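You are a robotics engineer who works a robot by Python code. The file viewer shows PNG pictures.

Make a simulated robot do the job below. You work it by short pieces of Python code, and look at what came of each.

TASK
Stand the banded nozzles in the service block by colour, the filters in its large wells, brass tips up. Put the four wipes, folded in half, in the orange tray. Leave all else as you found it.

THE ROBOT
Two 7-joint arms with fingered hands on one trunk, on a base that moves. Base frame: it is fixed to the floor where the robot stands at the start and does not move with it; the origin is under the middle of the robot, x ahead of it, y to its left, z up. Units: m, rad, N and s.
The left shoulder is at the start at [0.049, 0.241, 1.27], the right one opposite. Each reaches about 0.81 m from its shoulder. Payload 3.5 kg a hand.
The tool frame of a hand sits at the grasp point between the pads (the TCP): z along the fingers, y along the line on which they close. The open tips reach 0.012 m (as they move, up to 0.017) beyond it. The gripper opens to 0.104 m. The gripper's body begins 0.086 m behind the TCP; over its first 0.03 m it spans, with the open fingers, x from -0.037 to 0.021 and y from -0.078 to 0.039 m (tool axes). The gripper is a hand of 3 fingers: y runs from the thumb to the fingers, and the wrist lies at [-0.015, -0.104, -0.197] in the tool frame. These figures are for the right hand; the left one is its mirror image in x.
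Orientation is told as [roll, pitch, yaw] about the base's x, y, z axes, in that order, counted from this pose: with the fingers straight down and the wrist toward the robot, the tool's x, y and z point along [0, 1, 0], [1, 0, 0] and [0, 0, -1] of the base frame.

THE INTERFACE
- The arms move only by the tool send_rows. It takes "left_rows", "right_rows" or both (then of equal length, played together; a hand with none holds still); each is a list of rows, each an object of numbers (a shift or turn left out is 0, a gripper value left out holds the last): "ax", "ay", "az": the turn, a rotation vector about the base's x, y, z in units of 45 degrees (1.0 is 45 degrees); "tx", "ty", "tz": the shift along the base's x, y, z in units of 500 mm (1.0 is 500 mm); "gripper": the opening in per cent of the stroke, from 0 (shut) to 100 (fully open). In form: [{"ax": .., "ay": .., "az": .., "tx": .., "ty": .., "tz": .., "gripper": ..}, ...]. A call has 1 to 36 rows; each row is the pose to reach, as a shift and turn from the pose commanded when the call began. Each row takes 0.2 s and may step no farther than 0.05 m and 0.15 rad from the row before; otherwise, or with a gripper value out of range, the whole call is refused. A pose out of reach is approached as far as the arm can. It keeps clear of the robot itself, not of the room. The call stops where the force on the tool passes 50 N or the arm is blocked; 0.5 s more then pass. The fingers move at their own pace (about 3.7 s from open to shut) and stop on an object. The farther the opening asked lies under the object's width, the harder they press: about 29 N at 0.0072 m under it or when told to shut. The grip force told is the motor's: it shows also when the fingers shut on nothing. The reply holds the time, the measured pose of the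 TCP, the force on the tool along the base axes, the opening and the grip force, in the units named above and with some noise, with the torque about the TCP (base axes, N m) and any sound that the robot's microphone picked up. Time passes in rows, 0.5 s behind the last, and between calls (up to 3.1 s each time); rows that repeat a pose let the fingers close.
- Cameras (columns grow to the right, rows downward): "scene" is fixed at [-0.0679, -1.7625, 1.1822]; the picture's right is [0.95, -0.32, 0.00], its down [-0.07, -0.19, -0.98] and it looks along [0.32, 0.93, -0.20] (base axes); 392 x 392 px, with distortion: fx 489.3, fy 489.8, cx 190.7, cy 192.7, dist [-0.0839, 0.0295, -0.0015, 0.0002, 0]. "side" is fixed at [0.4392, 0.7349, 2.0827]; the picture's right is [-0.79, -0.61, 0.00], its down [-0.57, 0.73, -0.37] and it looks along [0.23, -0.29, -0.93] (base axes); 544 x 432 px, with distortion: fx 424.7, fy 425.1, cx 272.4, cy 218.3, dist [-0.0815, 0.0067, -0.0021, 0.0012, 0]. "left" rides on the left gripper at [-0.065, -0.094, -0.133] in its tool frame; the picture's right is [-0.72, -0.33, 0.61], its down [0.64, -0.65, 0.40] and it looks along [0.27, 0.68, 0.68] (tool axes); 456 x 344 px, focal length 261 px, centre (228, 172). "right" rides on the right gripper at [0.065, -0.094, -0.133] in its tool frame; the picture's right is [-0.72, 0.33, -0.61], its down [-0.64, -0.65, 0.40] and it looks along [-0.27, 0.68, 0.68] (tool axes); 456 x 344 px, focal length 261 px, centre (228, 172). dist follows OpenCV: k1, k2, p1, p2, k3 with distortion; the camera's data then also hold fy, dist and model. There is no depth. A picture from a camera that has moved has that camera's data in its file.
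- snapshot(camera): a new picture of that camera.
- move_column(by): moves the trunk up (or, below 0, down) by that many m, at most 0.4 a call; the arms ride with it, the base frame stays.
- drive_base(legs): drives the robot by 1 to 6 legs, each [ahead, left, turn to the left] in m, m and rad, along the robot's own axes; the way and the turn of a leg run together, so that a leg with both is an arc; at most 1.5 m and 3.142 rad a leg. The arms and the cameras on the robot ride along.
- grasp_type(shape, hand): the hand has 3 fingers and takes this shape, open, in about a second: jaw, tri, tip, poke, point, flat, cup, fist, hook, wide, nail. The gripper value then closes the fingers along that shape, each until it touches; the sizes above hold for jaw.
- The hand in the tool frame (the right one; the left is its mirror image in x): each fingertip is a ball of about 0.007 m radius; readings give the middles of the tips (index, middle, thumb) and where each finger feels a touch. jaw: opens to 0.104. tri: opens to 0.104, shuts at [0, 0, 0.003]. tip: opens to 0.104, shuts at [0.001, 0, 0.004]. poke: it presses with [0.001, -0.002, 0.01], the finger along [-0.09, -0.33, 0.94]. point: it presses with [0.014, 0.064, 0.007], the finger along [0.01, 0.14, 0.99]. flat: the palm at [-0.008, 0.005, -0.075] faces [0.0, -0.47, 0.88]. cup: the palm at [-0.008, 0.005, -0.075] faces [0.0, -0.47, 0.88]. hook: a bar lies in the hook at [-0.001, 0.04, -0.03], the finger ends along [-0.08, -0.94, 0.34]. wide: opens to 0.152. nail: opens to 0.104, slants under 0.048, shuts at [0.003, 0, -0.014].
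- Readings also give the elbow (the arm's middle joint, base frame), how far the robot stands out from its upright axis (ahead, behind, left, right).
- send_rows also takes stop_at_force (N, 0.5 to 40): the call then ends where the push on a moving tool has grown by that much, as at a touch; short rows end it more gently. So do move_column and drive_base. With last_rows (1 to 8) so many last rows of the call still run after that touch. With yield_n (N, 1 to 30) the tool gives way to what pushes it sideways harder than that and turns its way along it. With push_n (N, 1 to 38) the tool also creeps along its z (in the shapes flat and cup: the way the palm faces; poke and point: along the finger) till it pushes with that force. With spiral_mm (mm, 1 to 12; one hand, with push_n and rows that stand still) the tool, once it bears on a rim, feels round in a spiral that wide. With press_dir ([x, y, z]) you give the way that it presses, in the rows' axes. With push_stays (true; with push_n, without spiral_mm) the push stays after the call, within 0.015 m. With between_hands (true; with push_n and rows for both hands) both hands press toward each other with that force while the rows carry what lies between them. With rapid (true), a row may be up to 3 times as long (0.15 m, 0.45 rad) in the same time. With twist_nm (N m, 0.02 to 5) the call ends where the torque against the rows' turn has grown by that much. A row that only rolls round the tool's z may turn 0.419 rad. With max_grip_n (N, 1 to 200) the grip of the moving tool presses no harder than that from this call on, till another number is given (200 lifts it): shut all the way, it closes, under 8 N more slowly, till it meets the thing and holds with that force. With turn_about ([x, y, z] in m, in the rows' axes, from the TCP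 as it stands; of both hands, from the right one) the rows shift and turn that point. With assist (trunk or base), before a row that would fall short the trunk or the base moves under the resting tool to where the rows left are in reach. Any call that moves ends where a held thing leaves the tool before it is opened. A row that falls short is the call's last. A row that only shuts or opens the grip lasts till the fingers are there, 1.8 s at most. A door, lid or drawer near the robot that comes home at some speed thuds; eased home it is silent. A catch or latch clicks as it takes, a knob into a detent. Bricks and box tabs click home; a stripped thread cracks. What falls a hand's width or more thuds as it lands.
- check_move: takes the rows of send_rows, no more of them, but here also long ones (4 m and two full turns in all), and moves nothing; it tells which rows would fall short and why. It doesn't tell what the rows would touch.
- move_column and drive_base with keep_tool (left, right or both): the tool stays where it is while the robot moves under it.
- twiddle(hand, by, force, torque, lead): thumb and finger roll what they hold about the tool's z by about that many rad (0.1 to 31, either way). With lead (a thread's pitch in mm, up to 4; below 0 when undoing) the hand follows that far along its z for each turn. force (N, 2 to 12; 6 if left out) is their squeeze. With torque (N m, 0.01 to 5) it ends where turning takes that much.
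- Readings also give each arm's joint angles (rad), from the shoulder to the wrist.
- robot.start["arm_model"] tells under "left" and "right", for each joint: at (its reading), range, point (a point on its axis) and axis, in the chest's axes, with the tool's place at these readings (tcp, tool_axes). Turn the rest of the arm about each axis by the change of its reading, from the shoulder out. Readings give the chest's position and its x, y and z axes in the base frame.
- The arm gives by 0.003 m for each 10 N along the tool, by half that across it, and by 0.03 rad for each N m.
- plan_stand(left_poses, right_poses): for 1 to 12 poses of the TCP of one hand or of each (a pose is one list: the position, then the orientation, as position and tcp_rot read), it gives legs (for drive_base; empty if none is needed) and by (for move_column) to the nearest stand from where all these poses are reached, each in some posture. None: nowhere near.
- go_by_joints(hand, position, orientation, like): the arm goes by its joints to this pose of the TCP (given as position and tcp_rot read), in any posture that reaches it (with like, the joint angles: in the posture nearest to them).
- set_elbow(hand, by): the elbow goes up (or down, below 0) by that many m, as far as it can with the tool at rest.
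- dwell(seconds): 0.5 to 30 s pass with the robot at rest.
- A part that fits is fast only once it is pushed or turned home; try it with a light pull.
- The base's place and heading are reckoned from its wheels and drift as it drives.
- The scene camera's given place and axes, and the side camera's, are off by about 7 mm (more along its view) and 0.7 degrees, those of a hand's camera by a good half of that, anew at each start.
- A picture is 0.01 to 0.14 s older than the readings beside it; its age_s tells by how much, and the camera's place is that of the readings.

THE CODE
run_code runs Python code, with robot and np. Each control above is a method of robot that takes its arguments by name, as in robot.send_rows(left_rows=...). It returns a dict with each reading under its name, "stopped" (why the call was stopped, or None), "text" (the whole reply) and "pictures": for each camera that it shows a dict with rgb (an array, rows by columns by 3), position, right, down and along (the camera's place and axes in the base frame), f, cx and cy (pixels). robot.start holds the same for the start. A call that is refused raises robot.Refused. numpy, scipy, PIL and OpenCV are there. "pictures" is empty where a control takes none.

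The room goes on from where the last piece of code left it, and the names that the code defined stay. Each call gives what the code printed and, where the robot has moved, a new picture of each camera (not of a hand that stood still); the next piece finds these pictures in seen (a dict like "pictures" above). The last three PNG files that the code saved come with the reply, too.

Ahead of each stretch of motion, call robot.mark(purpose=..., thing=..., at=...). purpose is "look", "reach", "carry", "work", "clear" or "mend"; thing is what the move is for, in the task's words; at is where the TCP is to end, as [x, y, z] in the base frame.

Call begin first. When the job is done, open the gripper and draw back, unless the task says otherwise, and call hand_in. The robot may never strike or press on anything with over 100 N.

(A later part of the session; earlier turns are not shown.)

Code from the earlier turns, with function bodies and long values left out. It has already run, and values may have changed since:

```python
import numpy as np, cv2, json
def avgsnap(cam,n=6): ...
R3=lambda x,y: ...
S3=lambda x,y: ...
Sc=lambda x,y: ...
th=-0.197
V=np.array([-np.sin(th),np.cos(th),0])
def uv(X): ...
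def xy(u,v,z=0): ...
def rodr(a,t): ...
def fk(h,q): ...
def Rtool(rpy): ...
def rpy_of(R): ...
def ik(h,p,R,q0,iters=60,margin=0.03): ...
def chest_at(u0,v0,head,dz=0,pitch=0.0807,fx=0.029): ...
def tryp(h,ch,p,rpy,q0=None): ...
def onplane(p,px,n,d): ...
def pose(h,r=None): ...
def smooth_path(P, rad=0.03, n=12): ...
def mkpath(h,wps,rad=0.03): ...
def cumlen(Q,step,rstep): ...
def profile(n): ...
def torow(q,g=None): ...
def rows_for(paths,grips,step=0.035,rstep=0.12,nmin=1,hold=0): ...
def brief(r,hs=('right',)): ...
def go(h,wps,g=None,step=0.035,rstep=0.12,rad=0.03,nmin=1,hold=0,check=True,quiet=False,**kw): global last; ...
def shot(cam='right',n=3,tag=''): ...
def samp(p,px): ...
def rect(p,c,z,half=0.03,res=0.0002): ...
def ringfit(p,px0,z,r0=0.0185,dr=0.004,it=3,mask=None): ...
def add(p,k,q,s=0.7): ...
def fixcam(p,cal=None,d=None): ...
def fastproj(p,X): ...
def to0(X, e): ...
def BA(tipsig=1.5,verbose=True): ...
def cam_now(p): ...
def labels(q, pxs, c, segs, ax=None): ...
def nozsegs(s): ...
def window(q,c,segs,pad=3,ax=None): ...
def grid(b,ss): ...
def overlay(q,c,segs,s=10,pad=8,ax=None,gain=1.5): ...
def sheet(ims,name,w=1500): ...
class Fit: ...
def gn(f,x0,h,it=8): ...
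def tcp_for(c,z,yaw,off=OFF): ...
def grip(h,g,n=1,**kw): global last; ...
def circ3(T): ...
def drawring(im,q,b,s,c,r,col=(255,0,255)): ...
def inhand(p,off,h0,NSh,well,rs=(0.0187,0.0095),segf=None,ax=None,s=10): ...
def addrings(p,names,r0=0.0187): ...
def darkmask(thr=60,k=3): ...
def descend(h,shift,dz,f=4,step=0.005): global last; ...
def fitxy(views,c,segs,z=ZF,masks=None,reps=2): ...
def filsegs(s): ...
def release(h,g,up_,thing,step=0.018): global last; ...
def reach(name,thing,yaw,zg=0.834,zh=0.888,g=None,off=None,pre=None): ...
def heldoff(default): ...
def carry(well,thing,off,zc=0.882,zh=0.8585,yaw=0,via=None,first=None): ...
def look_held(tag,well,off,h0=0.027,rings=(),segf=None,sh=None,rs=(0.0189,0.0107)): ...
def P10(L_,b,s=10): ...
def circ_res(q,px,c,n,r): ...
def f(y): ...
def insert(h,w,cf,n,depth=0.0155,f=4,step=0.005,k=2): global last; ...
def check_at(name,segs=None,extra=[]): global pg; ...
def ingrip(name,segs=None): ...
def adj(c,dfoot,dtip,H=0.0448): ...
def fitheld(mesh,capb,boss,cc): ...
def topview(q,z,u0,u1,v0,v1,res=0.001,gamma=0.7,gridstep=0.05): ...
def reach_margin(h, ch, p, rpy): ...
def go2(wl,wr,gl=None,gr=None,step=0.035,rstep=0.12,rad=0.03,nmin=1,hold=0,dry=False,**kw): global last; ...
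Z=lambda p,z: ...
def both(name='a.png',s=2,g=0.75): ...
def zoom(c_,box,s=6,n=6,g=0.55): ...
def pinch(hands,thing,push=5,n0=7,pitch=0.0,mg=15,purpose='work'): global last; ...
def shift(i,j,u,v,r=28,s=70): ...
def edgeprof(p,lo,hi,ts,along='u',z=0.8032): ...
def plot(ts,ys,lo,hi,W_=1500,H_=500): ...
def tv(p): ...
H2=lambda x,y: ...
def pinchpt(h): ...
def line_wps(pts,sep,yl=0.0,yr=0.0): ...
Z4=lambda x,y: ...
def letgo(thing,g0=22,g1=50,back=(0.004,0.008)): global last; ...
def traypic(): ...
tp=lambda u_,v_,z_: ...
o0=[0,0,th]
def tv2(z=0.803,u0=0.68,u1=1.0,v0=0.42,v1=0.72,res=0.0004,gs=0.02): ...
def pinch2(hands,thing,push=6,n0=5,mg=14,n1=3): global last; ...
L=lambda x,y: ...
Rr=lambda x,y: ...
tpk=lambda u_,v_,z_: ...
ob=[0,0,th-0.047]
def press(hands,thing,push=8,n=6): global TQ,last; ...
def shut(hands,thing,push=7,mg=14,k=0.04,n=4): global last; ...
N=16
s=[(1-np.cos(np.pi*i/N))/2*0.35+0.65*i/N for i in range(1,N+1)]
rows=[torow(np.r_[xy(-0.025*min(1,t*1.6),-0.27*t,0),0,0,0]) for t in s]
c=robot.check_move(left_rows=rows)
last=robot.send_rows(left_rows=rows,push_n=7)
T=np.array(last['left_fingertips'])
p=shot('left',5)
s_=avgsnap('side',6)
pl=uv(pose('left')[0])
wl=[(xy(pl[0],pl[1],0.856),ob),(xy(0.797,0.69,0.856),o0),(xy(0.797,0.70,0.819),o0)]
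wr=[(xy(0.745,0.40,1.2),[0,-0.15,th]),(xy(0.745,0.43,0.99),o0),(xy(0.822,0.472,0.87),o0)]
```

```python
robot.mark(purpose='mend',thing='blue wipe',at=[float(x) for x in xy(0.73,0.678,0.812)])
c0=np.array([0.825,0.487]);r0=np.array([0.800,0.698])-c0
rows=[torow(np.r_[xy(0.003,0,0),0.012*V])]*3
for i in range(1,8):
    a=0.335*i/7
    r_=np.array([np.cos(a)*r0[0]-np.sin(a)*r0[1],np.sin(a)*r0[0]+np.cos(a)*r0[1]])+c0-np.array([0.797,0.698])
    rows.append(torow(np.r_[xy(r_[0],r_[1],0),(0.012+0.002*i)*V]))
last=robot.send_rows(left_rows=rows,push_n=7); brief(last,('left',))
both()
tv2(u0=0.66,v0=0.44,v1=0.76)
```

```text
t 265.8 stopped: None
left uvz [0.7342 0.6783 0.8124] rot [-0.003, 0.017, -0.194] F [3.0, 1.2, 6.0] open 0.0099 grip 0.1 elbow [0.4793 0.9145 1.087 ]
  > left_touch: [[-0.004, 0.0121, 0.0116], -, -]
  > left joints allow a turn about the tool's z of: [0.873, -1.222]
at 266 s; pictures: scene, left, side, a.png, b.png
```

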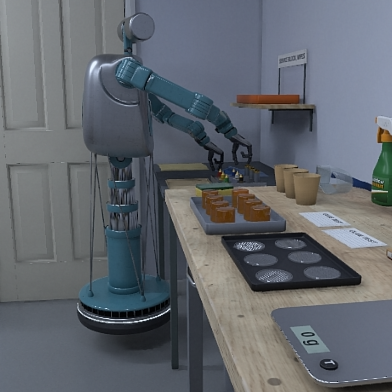

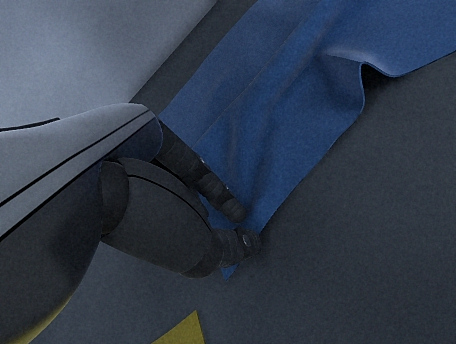

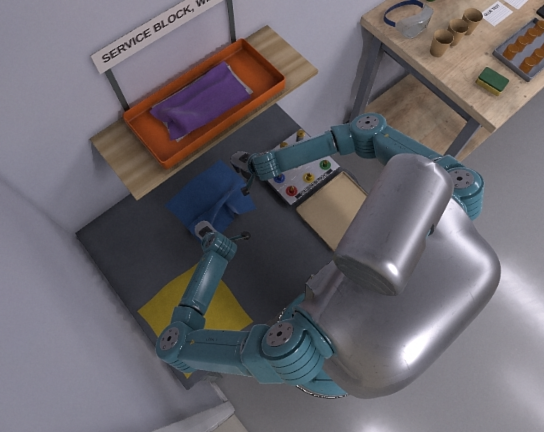

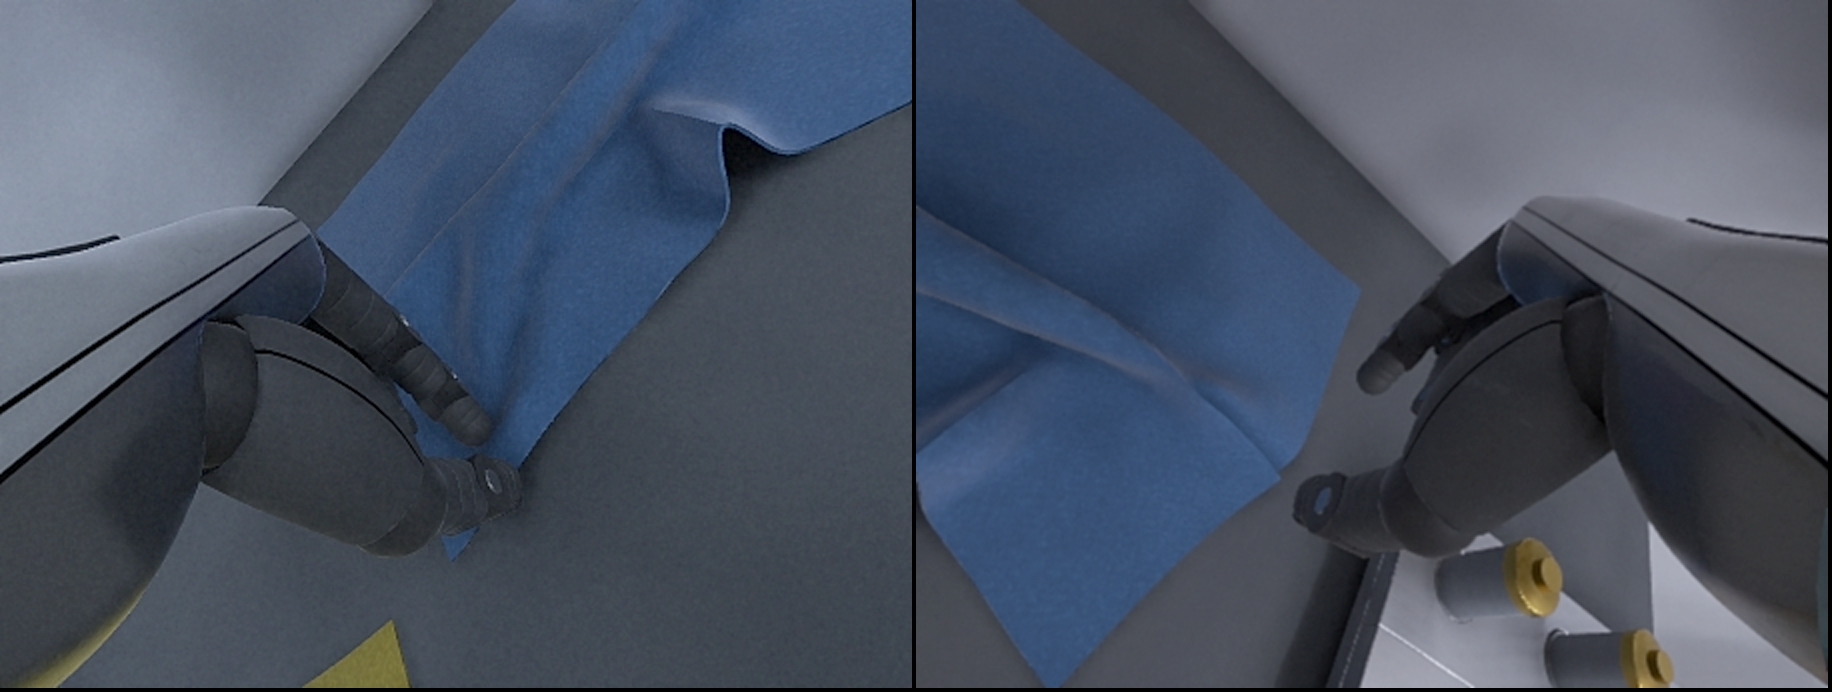

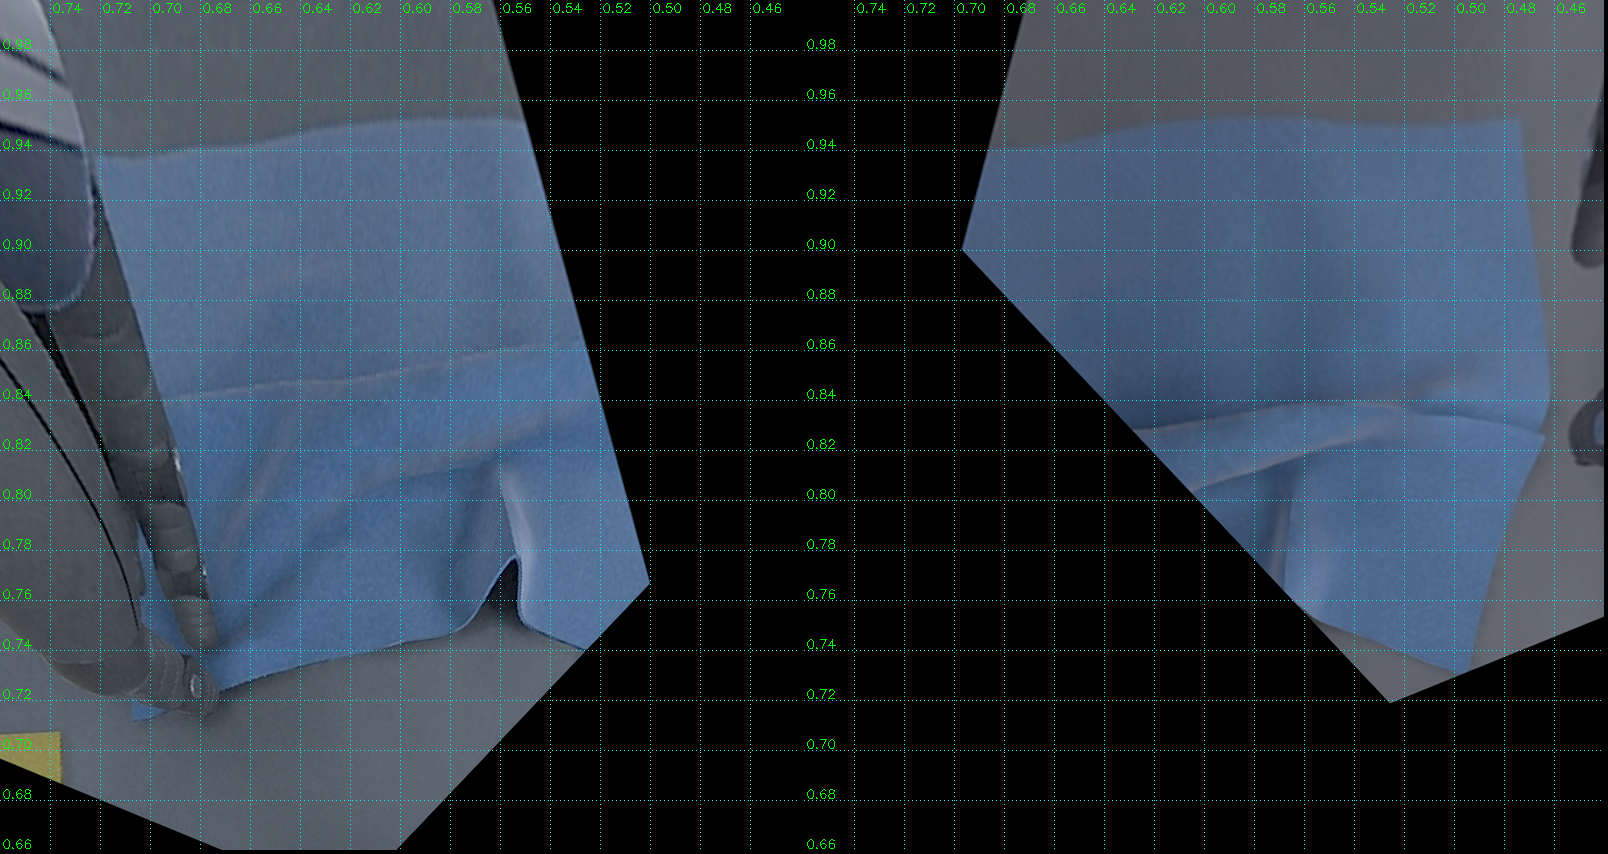

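```python
robot.mark(purpose='mend',thing='blue wipe',at=[float(x) for x in xy(0.79,0.497,0.814)])
pl=uv(pose('left')[0])
wl=[(xy(pl[0],pl[1],0.85),o0),(xy(0.815,0.69,0.858),o0)]
wr=[(xy(0.811,0.499,0.85),[0,-0.08,th]),(xy(0.811,0.499,0.818),[0,-0.09,th])]
rows=rows_for({'left':mkpath('left',wl,0.02),'right':mkpath('right',wr,0.015)},{'left':40,'right':28},0.02,0.12,1,0)
for r_ in rows['left_rows'][:2]: r_.pop('gripper',None)
last=robot.send_rows(**rows); brief(last,('left','right'))
rows=[torow(np.zeros(6))]*3+[torow(np.r_[xy(-0.0052*i,-0.002*i,0),0,0,0]) for i in range(1,5)]
last=robot.send_rows(right_rows=rows,push_n=6); brief(last,('right',))
both()
tv2(u0=0.68,v0=0.44,v1=0.76)
```

```text
t 267.8 stopped: None
left uvz [0.8122 0.6893 0.8541] rot [-0.005, 0.009, -0.197] F [-0.2, 0.5, 0.8] open 0.0406 grip 0.0 elbow [0.5144 0.897  1.112 ]
right uvz [0.8115 0.4992 0.8174] rot [-0.005, -0.091, -0.19] F [0.2, 0.3, 0.2] open 0.0284 grip 0.1 elbow [0.5651 0.2545 1.104 ]
  > left joints allow a turn about the tool's z of: [0.698, -1.745]
  > right joints allow a turn about the tool's z of: [0.873, -0.873]
t 269.7 stopped: None
right uvz [0.7936 0.493  0.8139] rot [0.0, -0.094, -0.192] F [5.0, 1.7, 6.5] open 0.0299 grip 0.0 elbow [0.559 0.239 1.097]
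  > right joints allow a turn about the tool's z of: [0.873, -0.873]
at 270 s; pictures: scene, right, left, side, a.png, b.png
```

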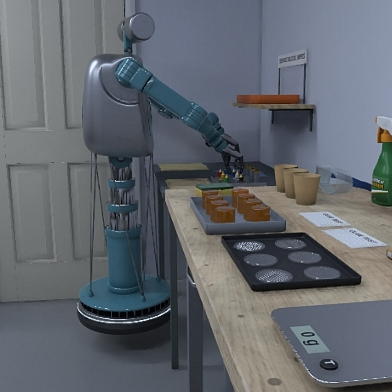

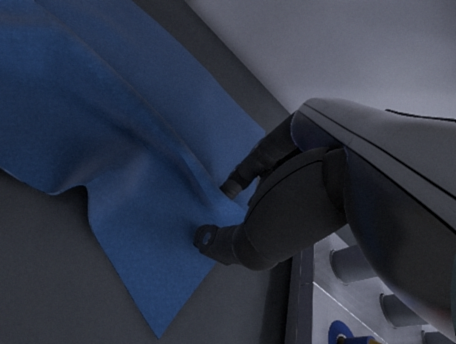

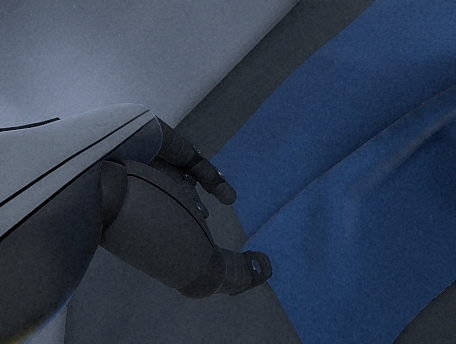

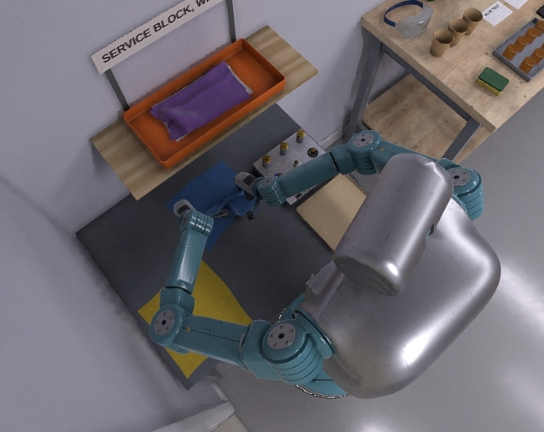

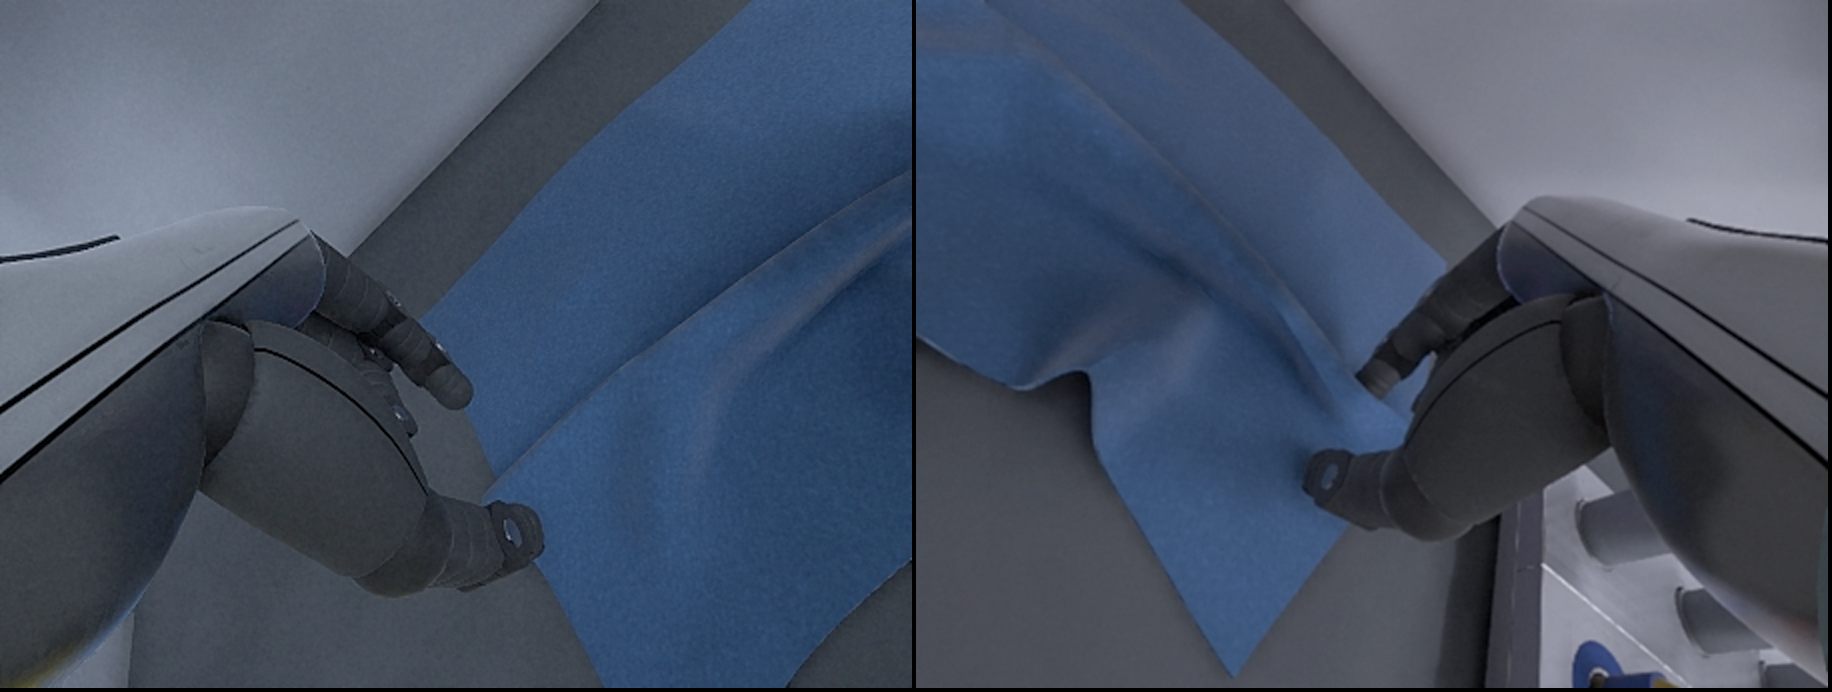

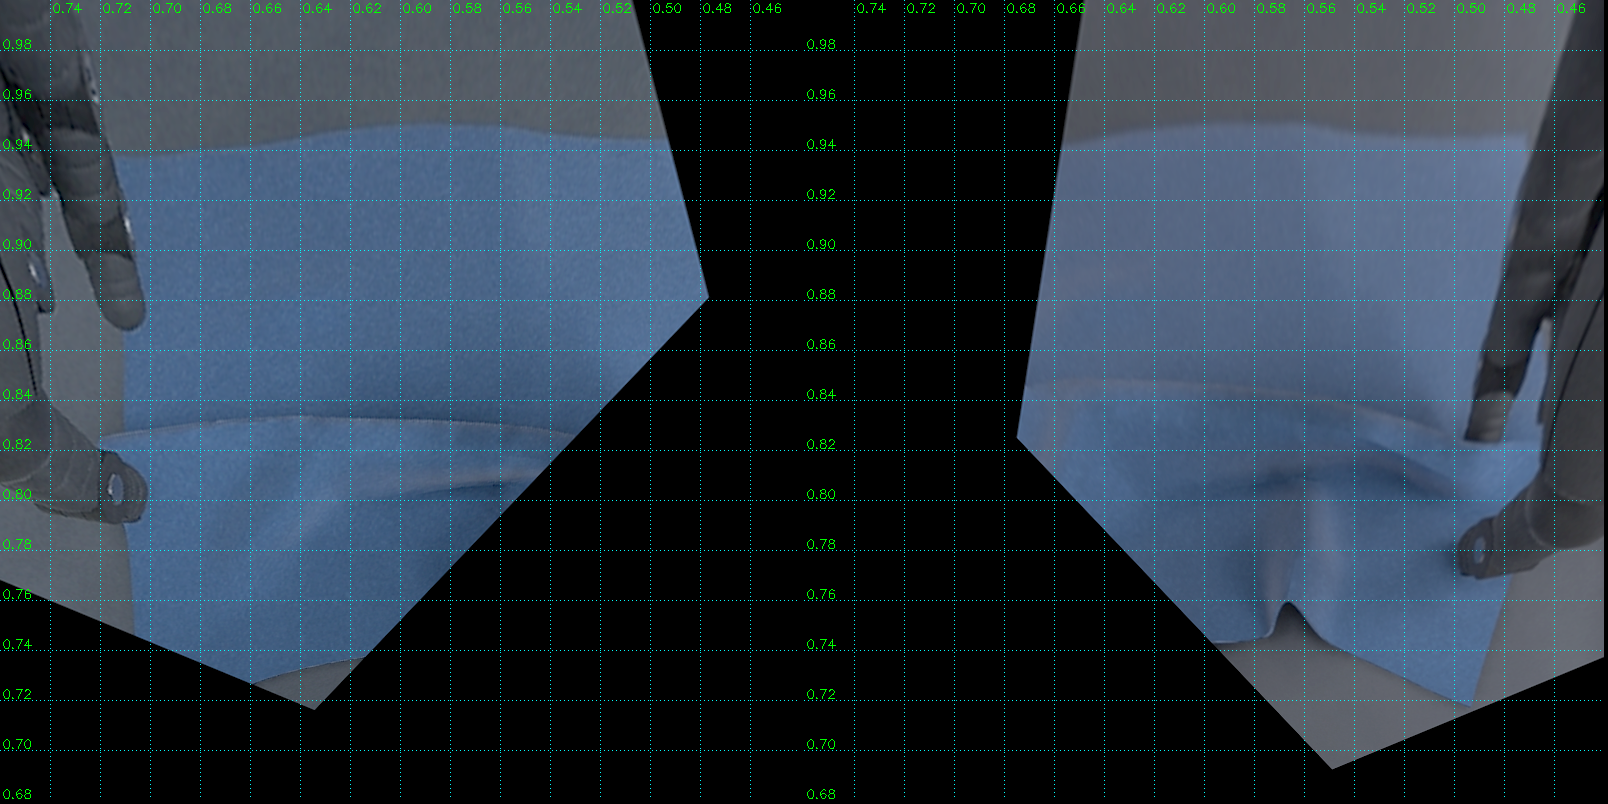

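```python
robot.mark(purpose='reach',thing='blue wipe',at=[float(x) for x in xy(0.825,0.488,0.813)])
ol=[0,0.012,th]; orr=[0,0.008,th-0.07]
pr=uv(pose('right')[0])
wl=[(xy(0.826,0.686,0.845),ol),(xy(0.826,0.686,0.817),ol)]
wr=[(xy(pr[0]+0.004,pr[1],0.835),[0,-0.04,th]),(xy(0.8265,0.489,0.838),orr),(xy(0.8265,0.489,0.820),orr)]
rows=rows_for({'left':mkpath('left',wl,0.008),'right':mkpath('right',wr,0.008)},{'left':35,'right':36},0.012,0.12,1,0)
for r_ in rows['right_rows'][:1]: r_.pop('gripper',None)
last=robot.send_rows(**rows); brief(last,('left','right'))
press(('left','right'),'blue wipe',push=8,n=6)
sheet([zoom('left',(190,130,350,300),s=6),zoom('right',(110,130,270,300),s=6)],'a.png',2000)
```

```text
t 271.7 stopped: None
left uvz [0.8268 0.6857 0.8178] rot [0.003, 0.007, -0.197] F [0.5, 0.2, 0.3] open 0.0362 grip 0.1 elbow [0.5202 0.8737 1.097 ]
right uvz [0.8243 0.4877 0.8164] rot [-0.002, 0.011, -0.265] F [-0.2, 0.1, 0.3] open 0.0383 grip 0.1 elbow [0.5671 0.2651 1.108 ]
  > left joints allow a turn about the tool's z of: [0.524, -1.396]
  > right joints allow a turn about the tool's z of: [0.698, -0.698]
left [0.8266 0.6857 0.8125] [0.004, 0.002, -0.196] dF [0.5 0.8 7.8] tqV -0.037 None [[0.0, 0.0248, 0.0038], [0.0084, -0.0047, -0.0465], [-0.0003, -0.026, 0.0031]]
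right [0.8254 0.4875 0.8128] [-0.002, 0.002, -0.265] dF [-1.  -0.4  6.3] tqV -0.216 [[0.0029, 0.0274, 0.0122], None, None] [[0.0, 0.0251, 0.0049], [-0.008, -0.0037, -0.0466], [0.0003, -0.0255, 0.0016]]
at 273 s; pictures: scene, right, left, side, a.png
```

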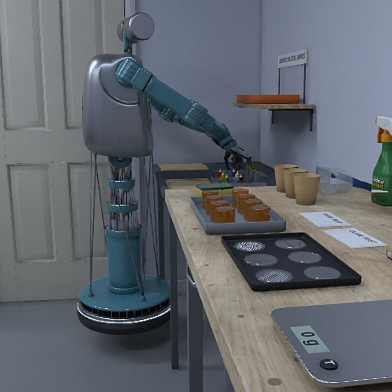

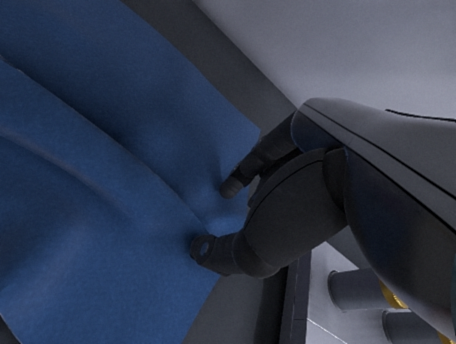

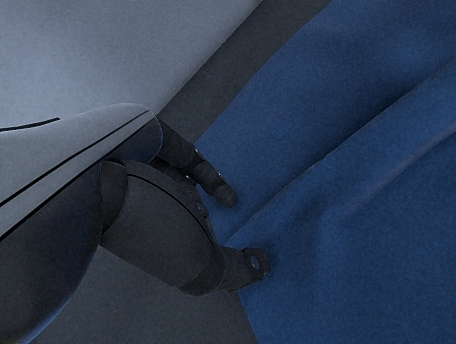

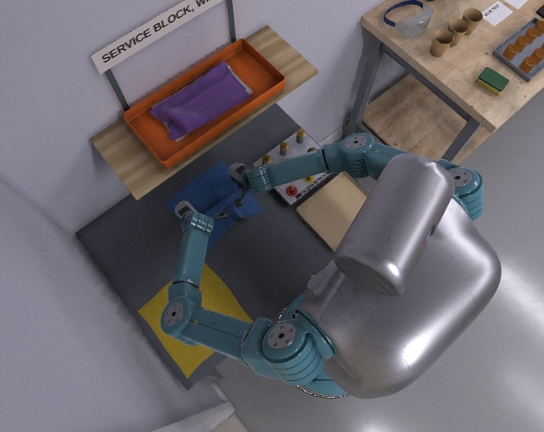

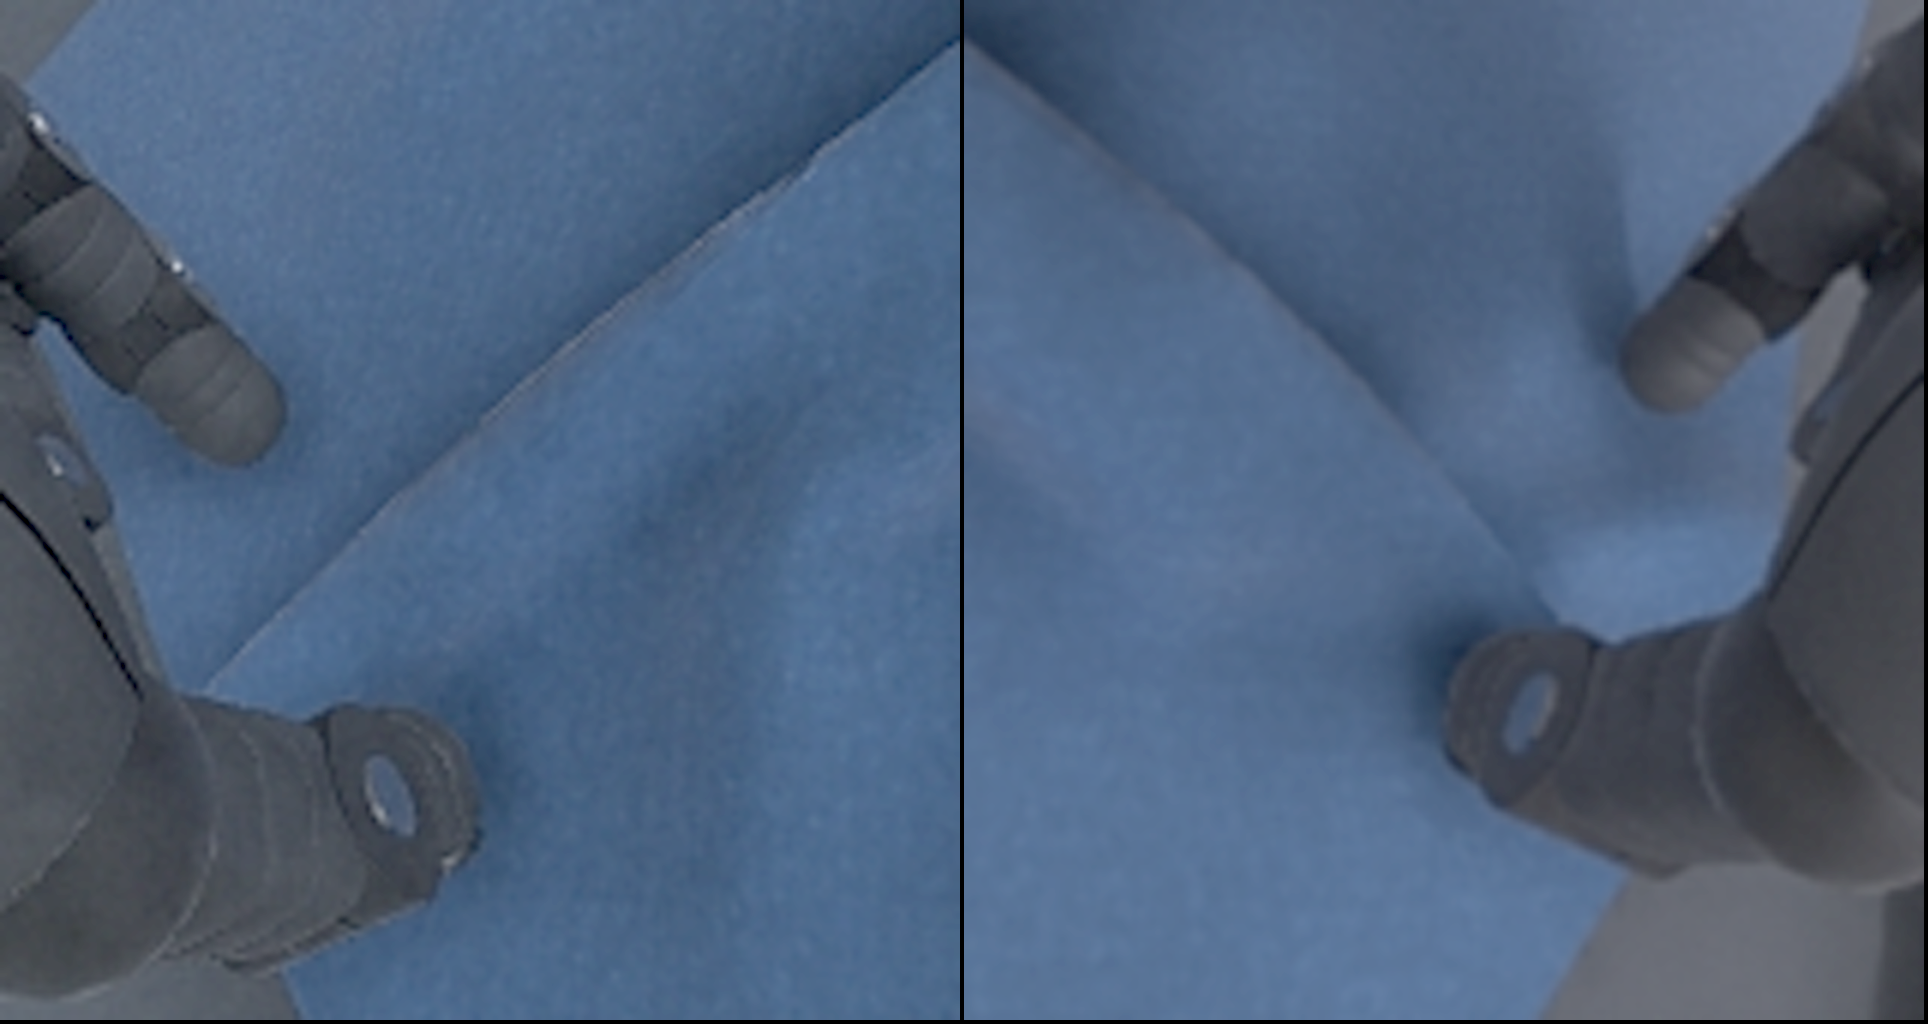

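```python
shut(('left','right'),'blue wipe',push=6.5,mg=14,k=0.03,n=4)
tv2(u0=0.68,v0=0.44,v1=0.76)
```

```text
t 274.7 stopped: None
left uvz [0.8258 0.6852 0.8133] rot [0.002, 0.005, -0.197] F [-2.3, 0.6, 9.5] open 0.0183 grip 7.2 elbow [0.5185 0.8713 1.095 ]
right uvz [0.8246 0.4878 0.8132] rot [0.0, 0.002, -0.265] F [0.2, 0.2, 5.4] open 0.0151 grip 0.0 elbow [0.5655 0.2679 1.106 ]
  > left_mean force: [1.16, -0.02, 6.87]
  > right_mean force: [1.39, 0.03, 6.83]
  > right_touch: [[0.0025, 0.0166, 0.0127], -, -]
  > left joints allow a turn about the tool's z of: [0.524, -1.396]
  > right joints allow a turn about the tool's z of: [0.698, -0.698]
left [0.0001 0.0218 0.004 ] [-0.0004 -0.0147  0.0047] 0.0365
right [0.0005 0.0158 0.004 ] [ 0.0006 -0.0155  0.0028] 0.0313
at 276 s; pictures: scene, right, left, side, a.png, b.png
```

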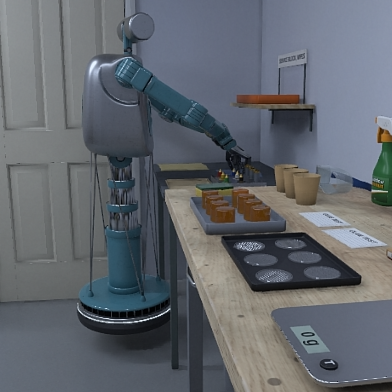

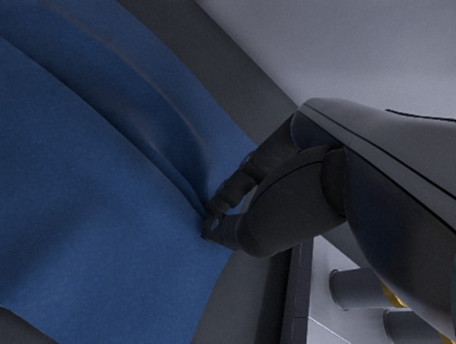

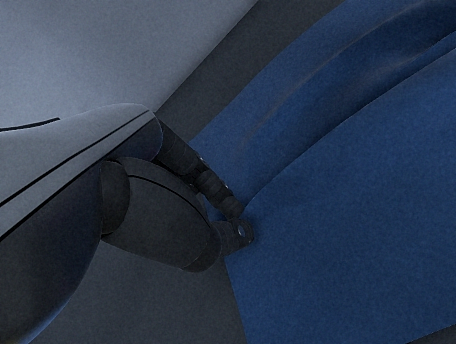

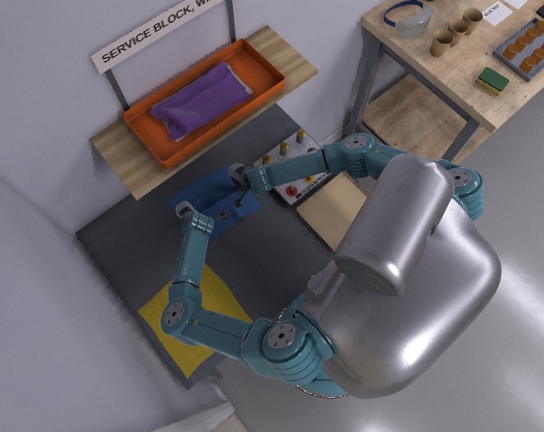

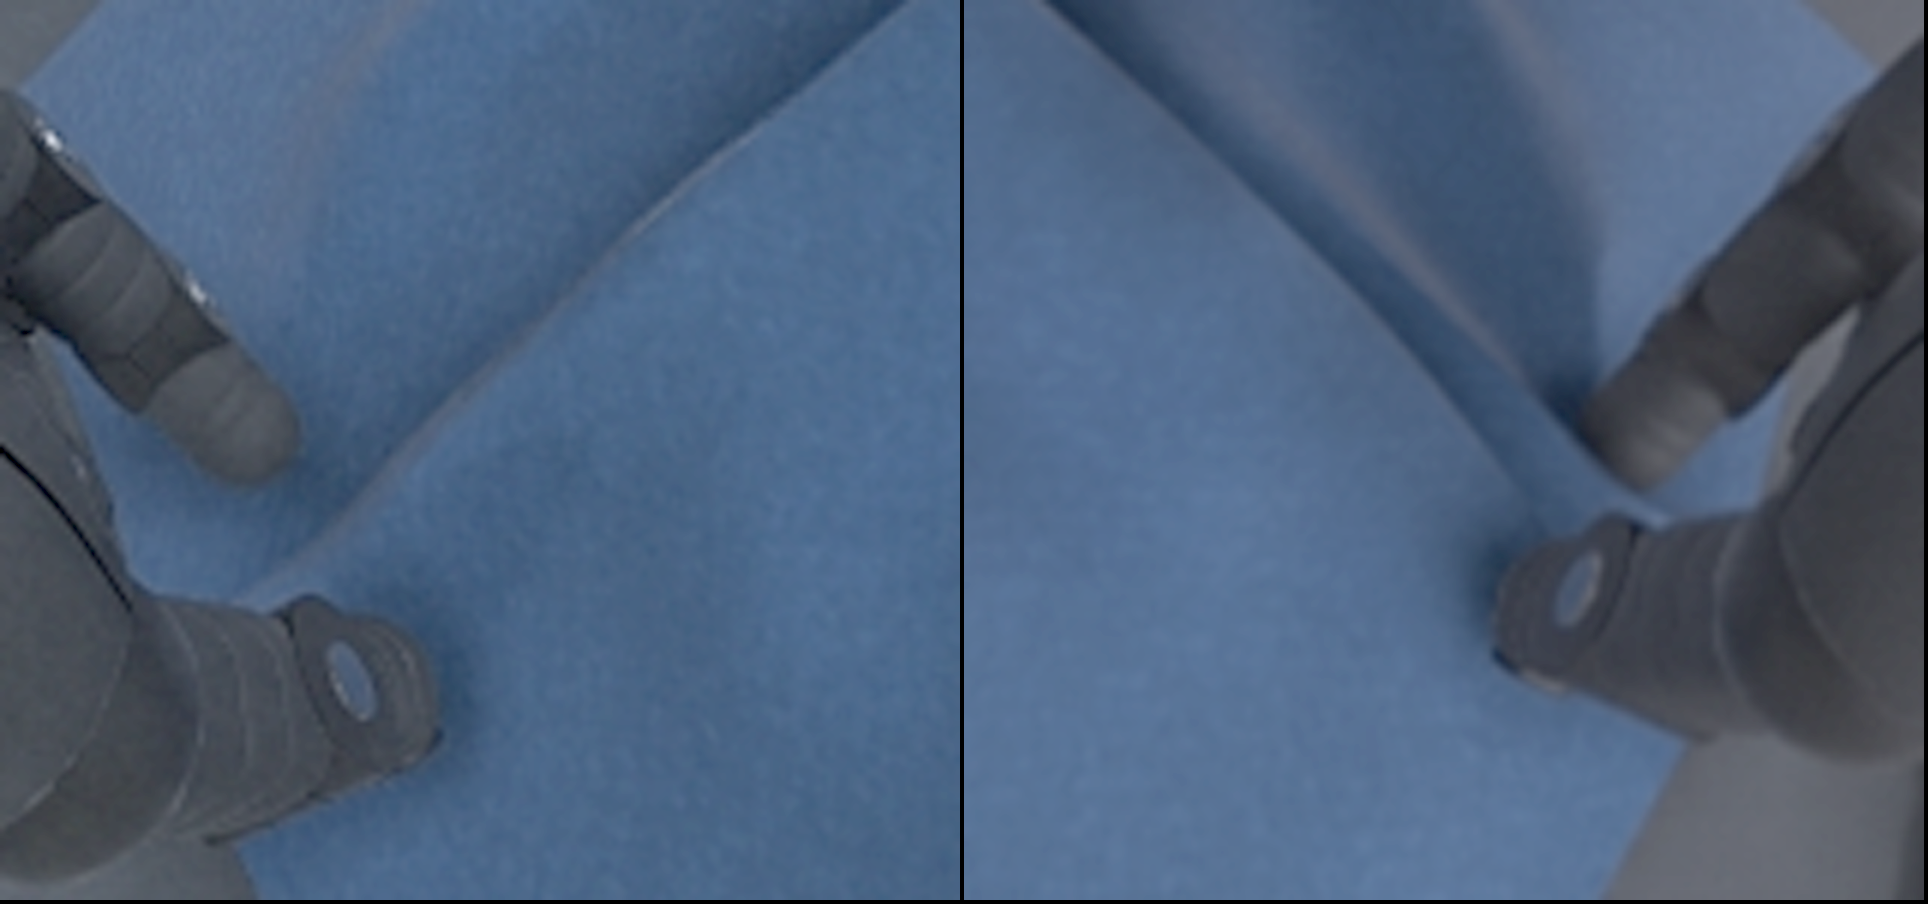

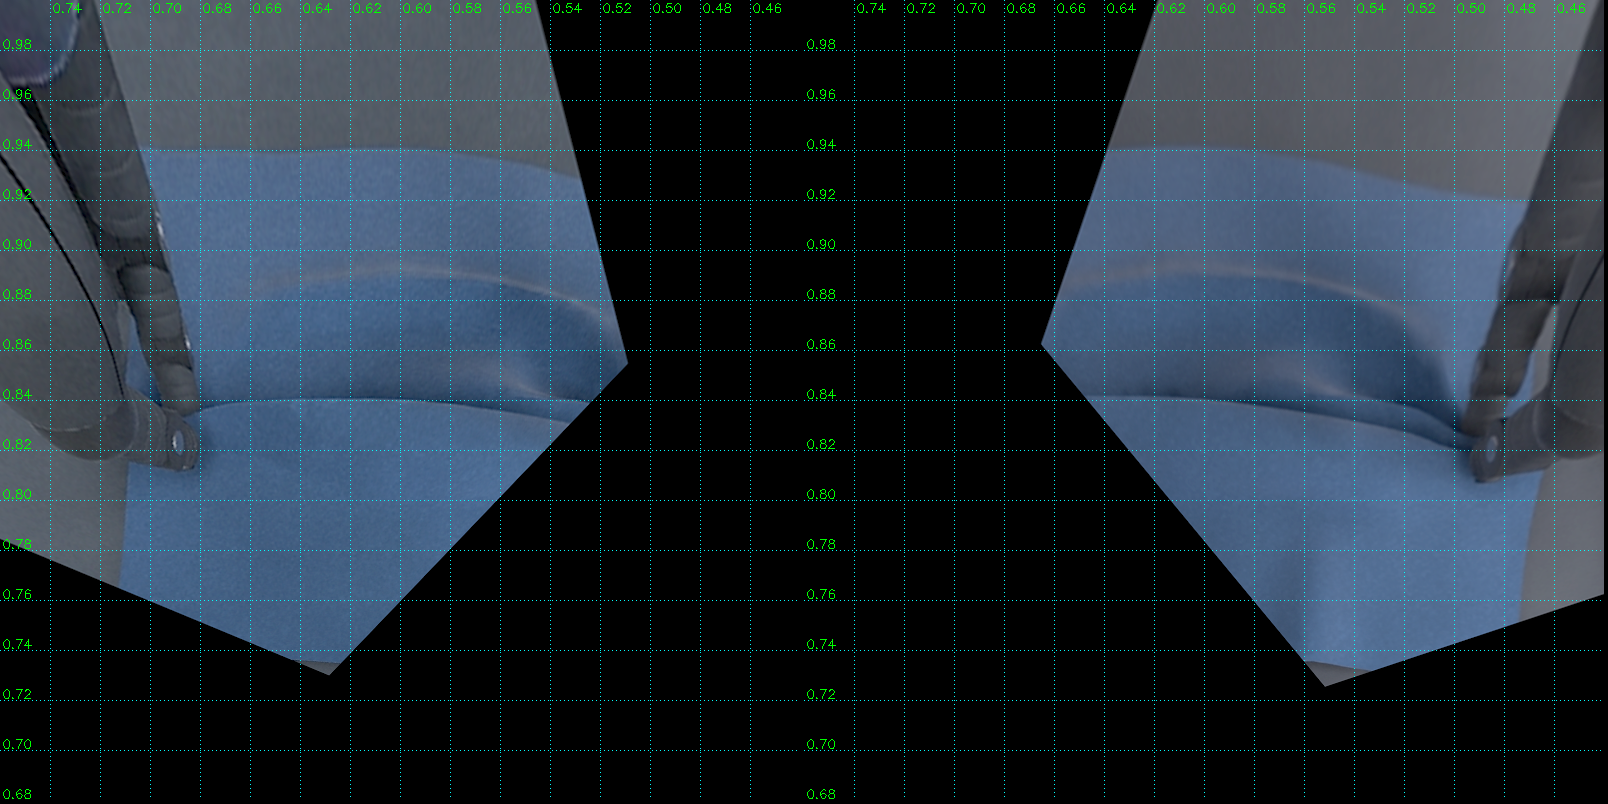

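```python
last=robot.dwell(seconds=0.5)
brief(last,('left','right'))
for h in('left','right'):
    T=np.array(last[h+'_fingertips']);print(h,T[0],T[2],np.linalg.norm(T[0]-T[2]))
sheet([zoom('left',(200,160,330,270),s=7),zoom('right',(130,160,260,270),s=7)],'a.png',2000)
```

```text
t 276.5 stopped: None
left uvz [0.8248 0.6854 0.8109] rot [0.002, 0.009, -0.197] F [-3.5, 0.0, 4.9] open 0.0128 grip 13.5 elbow [0.5185 0.8713 1.094 ]
right uvz [0.8233 0.4895 0.8129] rot [0.002, 0.009, -0.263] F [-1.2, 2.3, 4.7] open 0.0 grip 14.2 elbow [0.5665 0.2681 1.106 ]
  > left_mean force: [-3.11, -0.06, 4.87]
  > right_mean force: [-1.35, 2.23, 4.82]
left [-0.0006  0.01    0.002 ] [-0.0001 -0.0052  0.0005] 0.015282015573869828
right [0.0028 0.0033 0.0038] [-0.0019 -0.01    0.0034] 0.01411169727566461
at 277 s; pictures: scene, side, a.png
```

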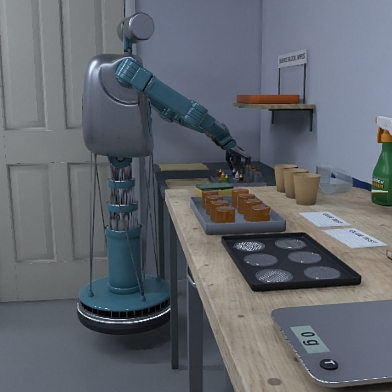

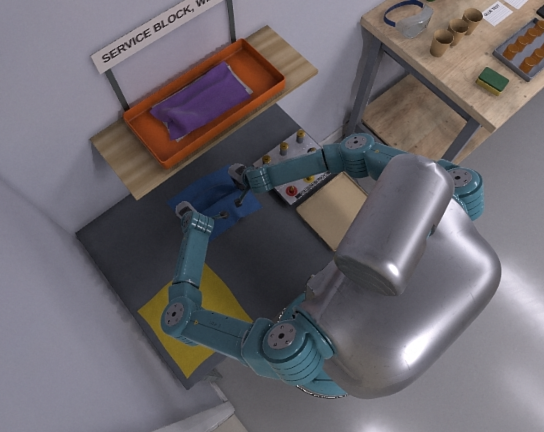

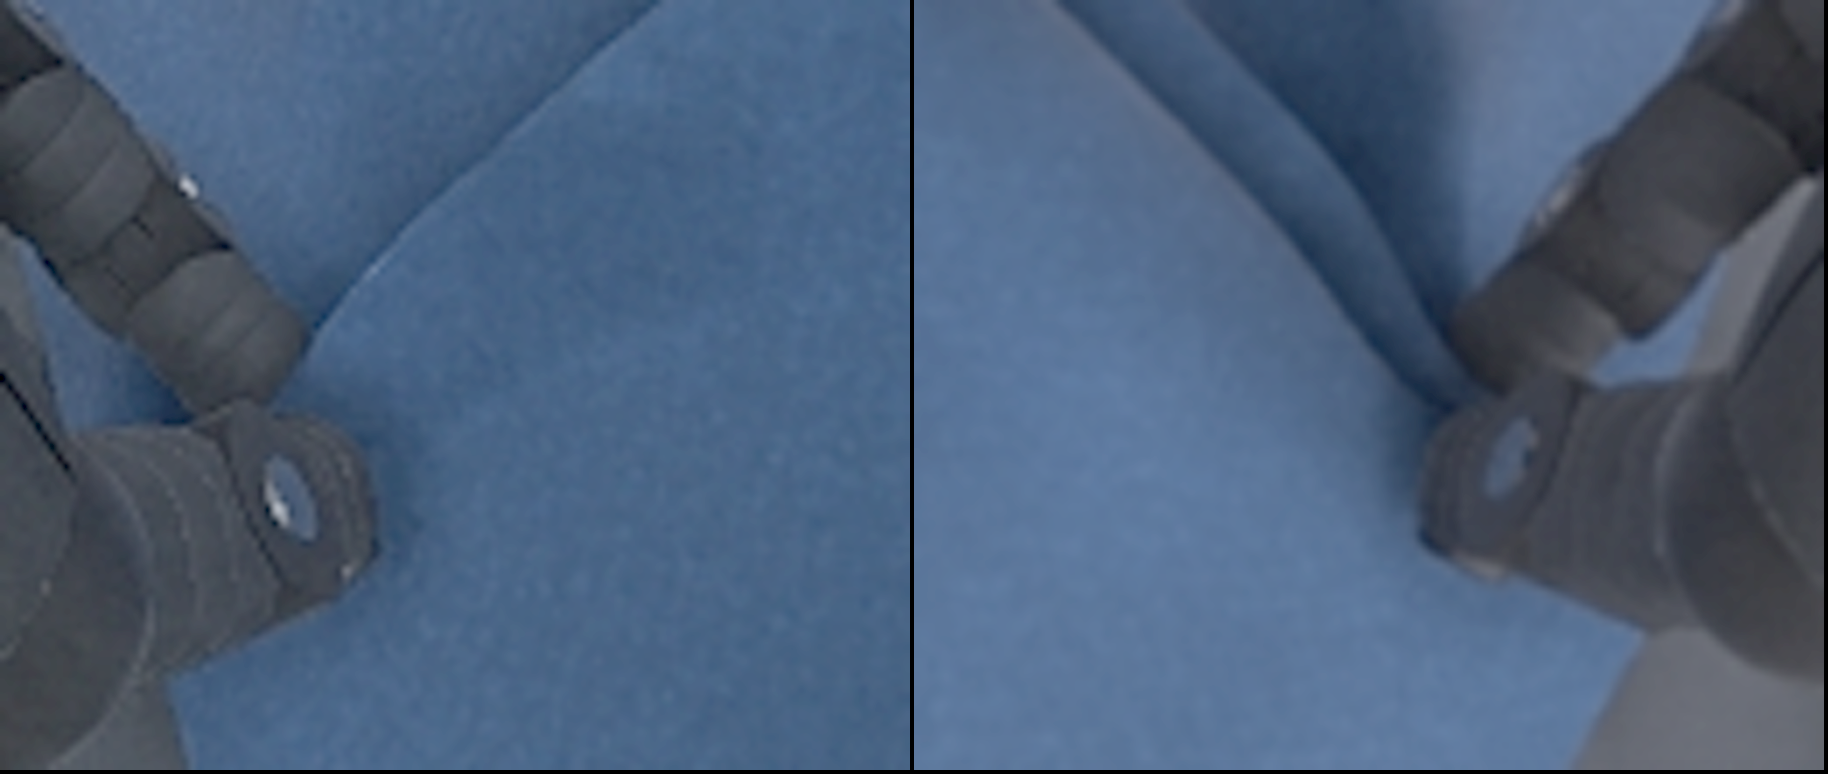

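```python
robot.mark(purpose='carry',thing='blue wipe',at=[float(x) for x in xy(0.80,0.48,0.975)])
go2([(xy(0.825,0.685,0.855),o0),(xy(0.792,0.672,0.975),o0)],[(xy(0.824,0.4895,0.857),[0,0,th-0.06]),(xy(0.797,0.477,0.977),o0)],step=0.014,rad=0.01)
for h in('left','right'):
    T=np.array(last[h+'_fingertips']);print(h,T[0],T[2],round(np.linalg.norm(T[0]-T[2]),4))
both()
sheet([zoom('scene',(200,105,280,185),s=11,n=8,g=0.7)],'b.png')
```

```text
t 279.8 stopped: None
left uvz [0.7932 0.673  0.9734] rot [0.003, 0.007, -0.197] F [0.3, -0.1, -0.6] open 0.0125 grip 14.2 elbow [0.5273 0.9139 1.15  ]
right uvz [0.7978 0.4749 0.9742] rot [-0.003, -0.005, -0.208] F [0.0, 0.3, -0.7] open 0.0 grip 14.4 elbow [0.5902 0.2004 1.169 ]
  > left joints allow a turn about the tool's z of: [2.269, -2.269]
  > right joints allow a turn about the tool's z of: [1.571, -2.094]
left [-0.0006  0.01    0.002 ] [-0.0001 -0.0052  0.0005] 0.0153
right [0.0029 0.002  0.0043] [-0.002  -0.0083  0.002 ] 0.0116
at 281 s; pictures: scene, right, left, side, a.png, b.png
```

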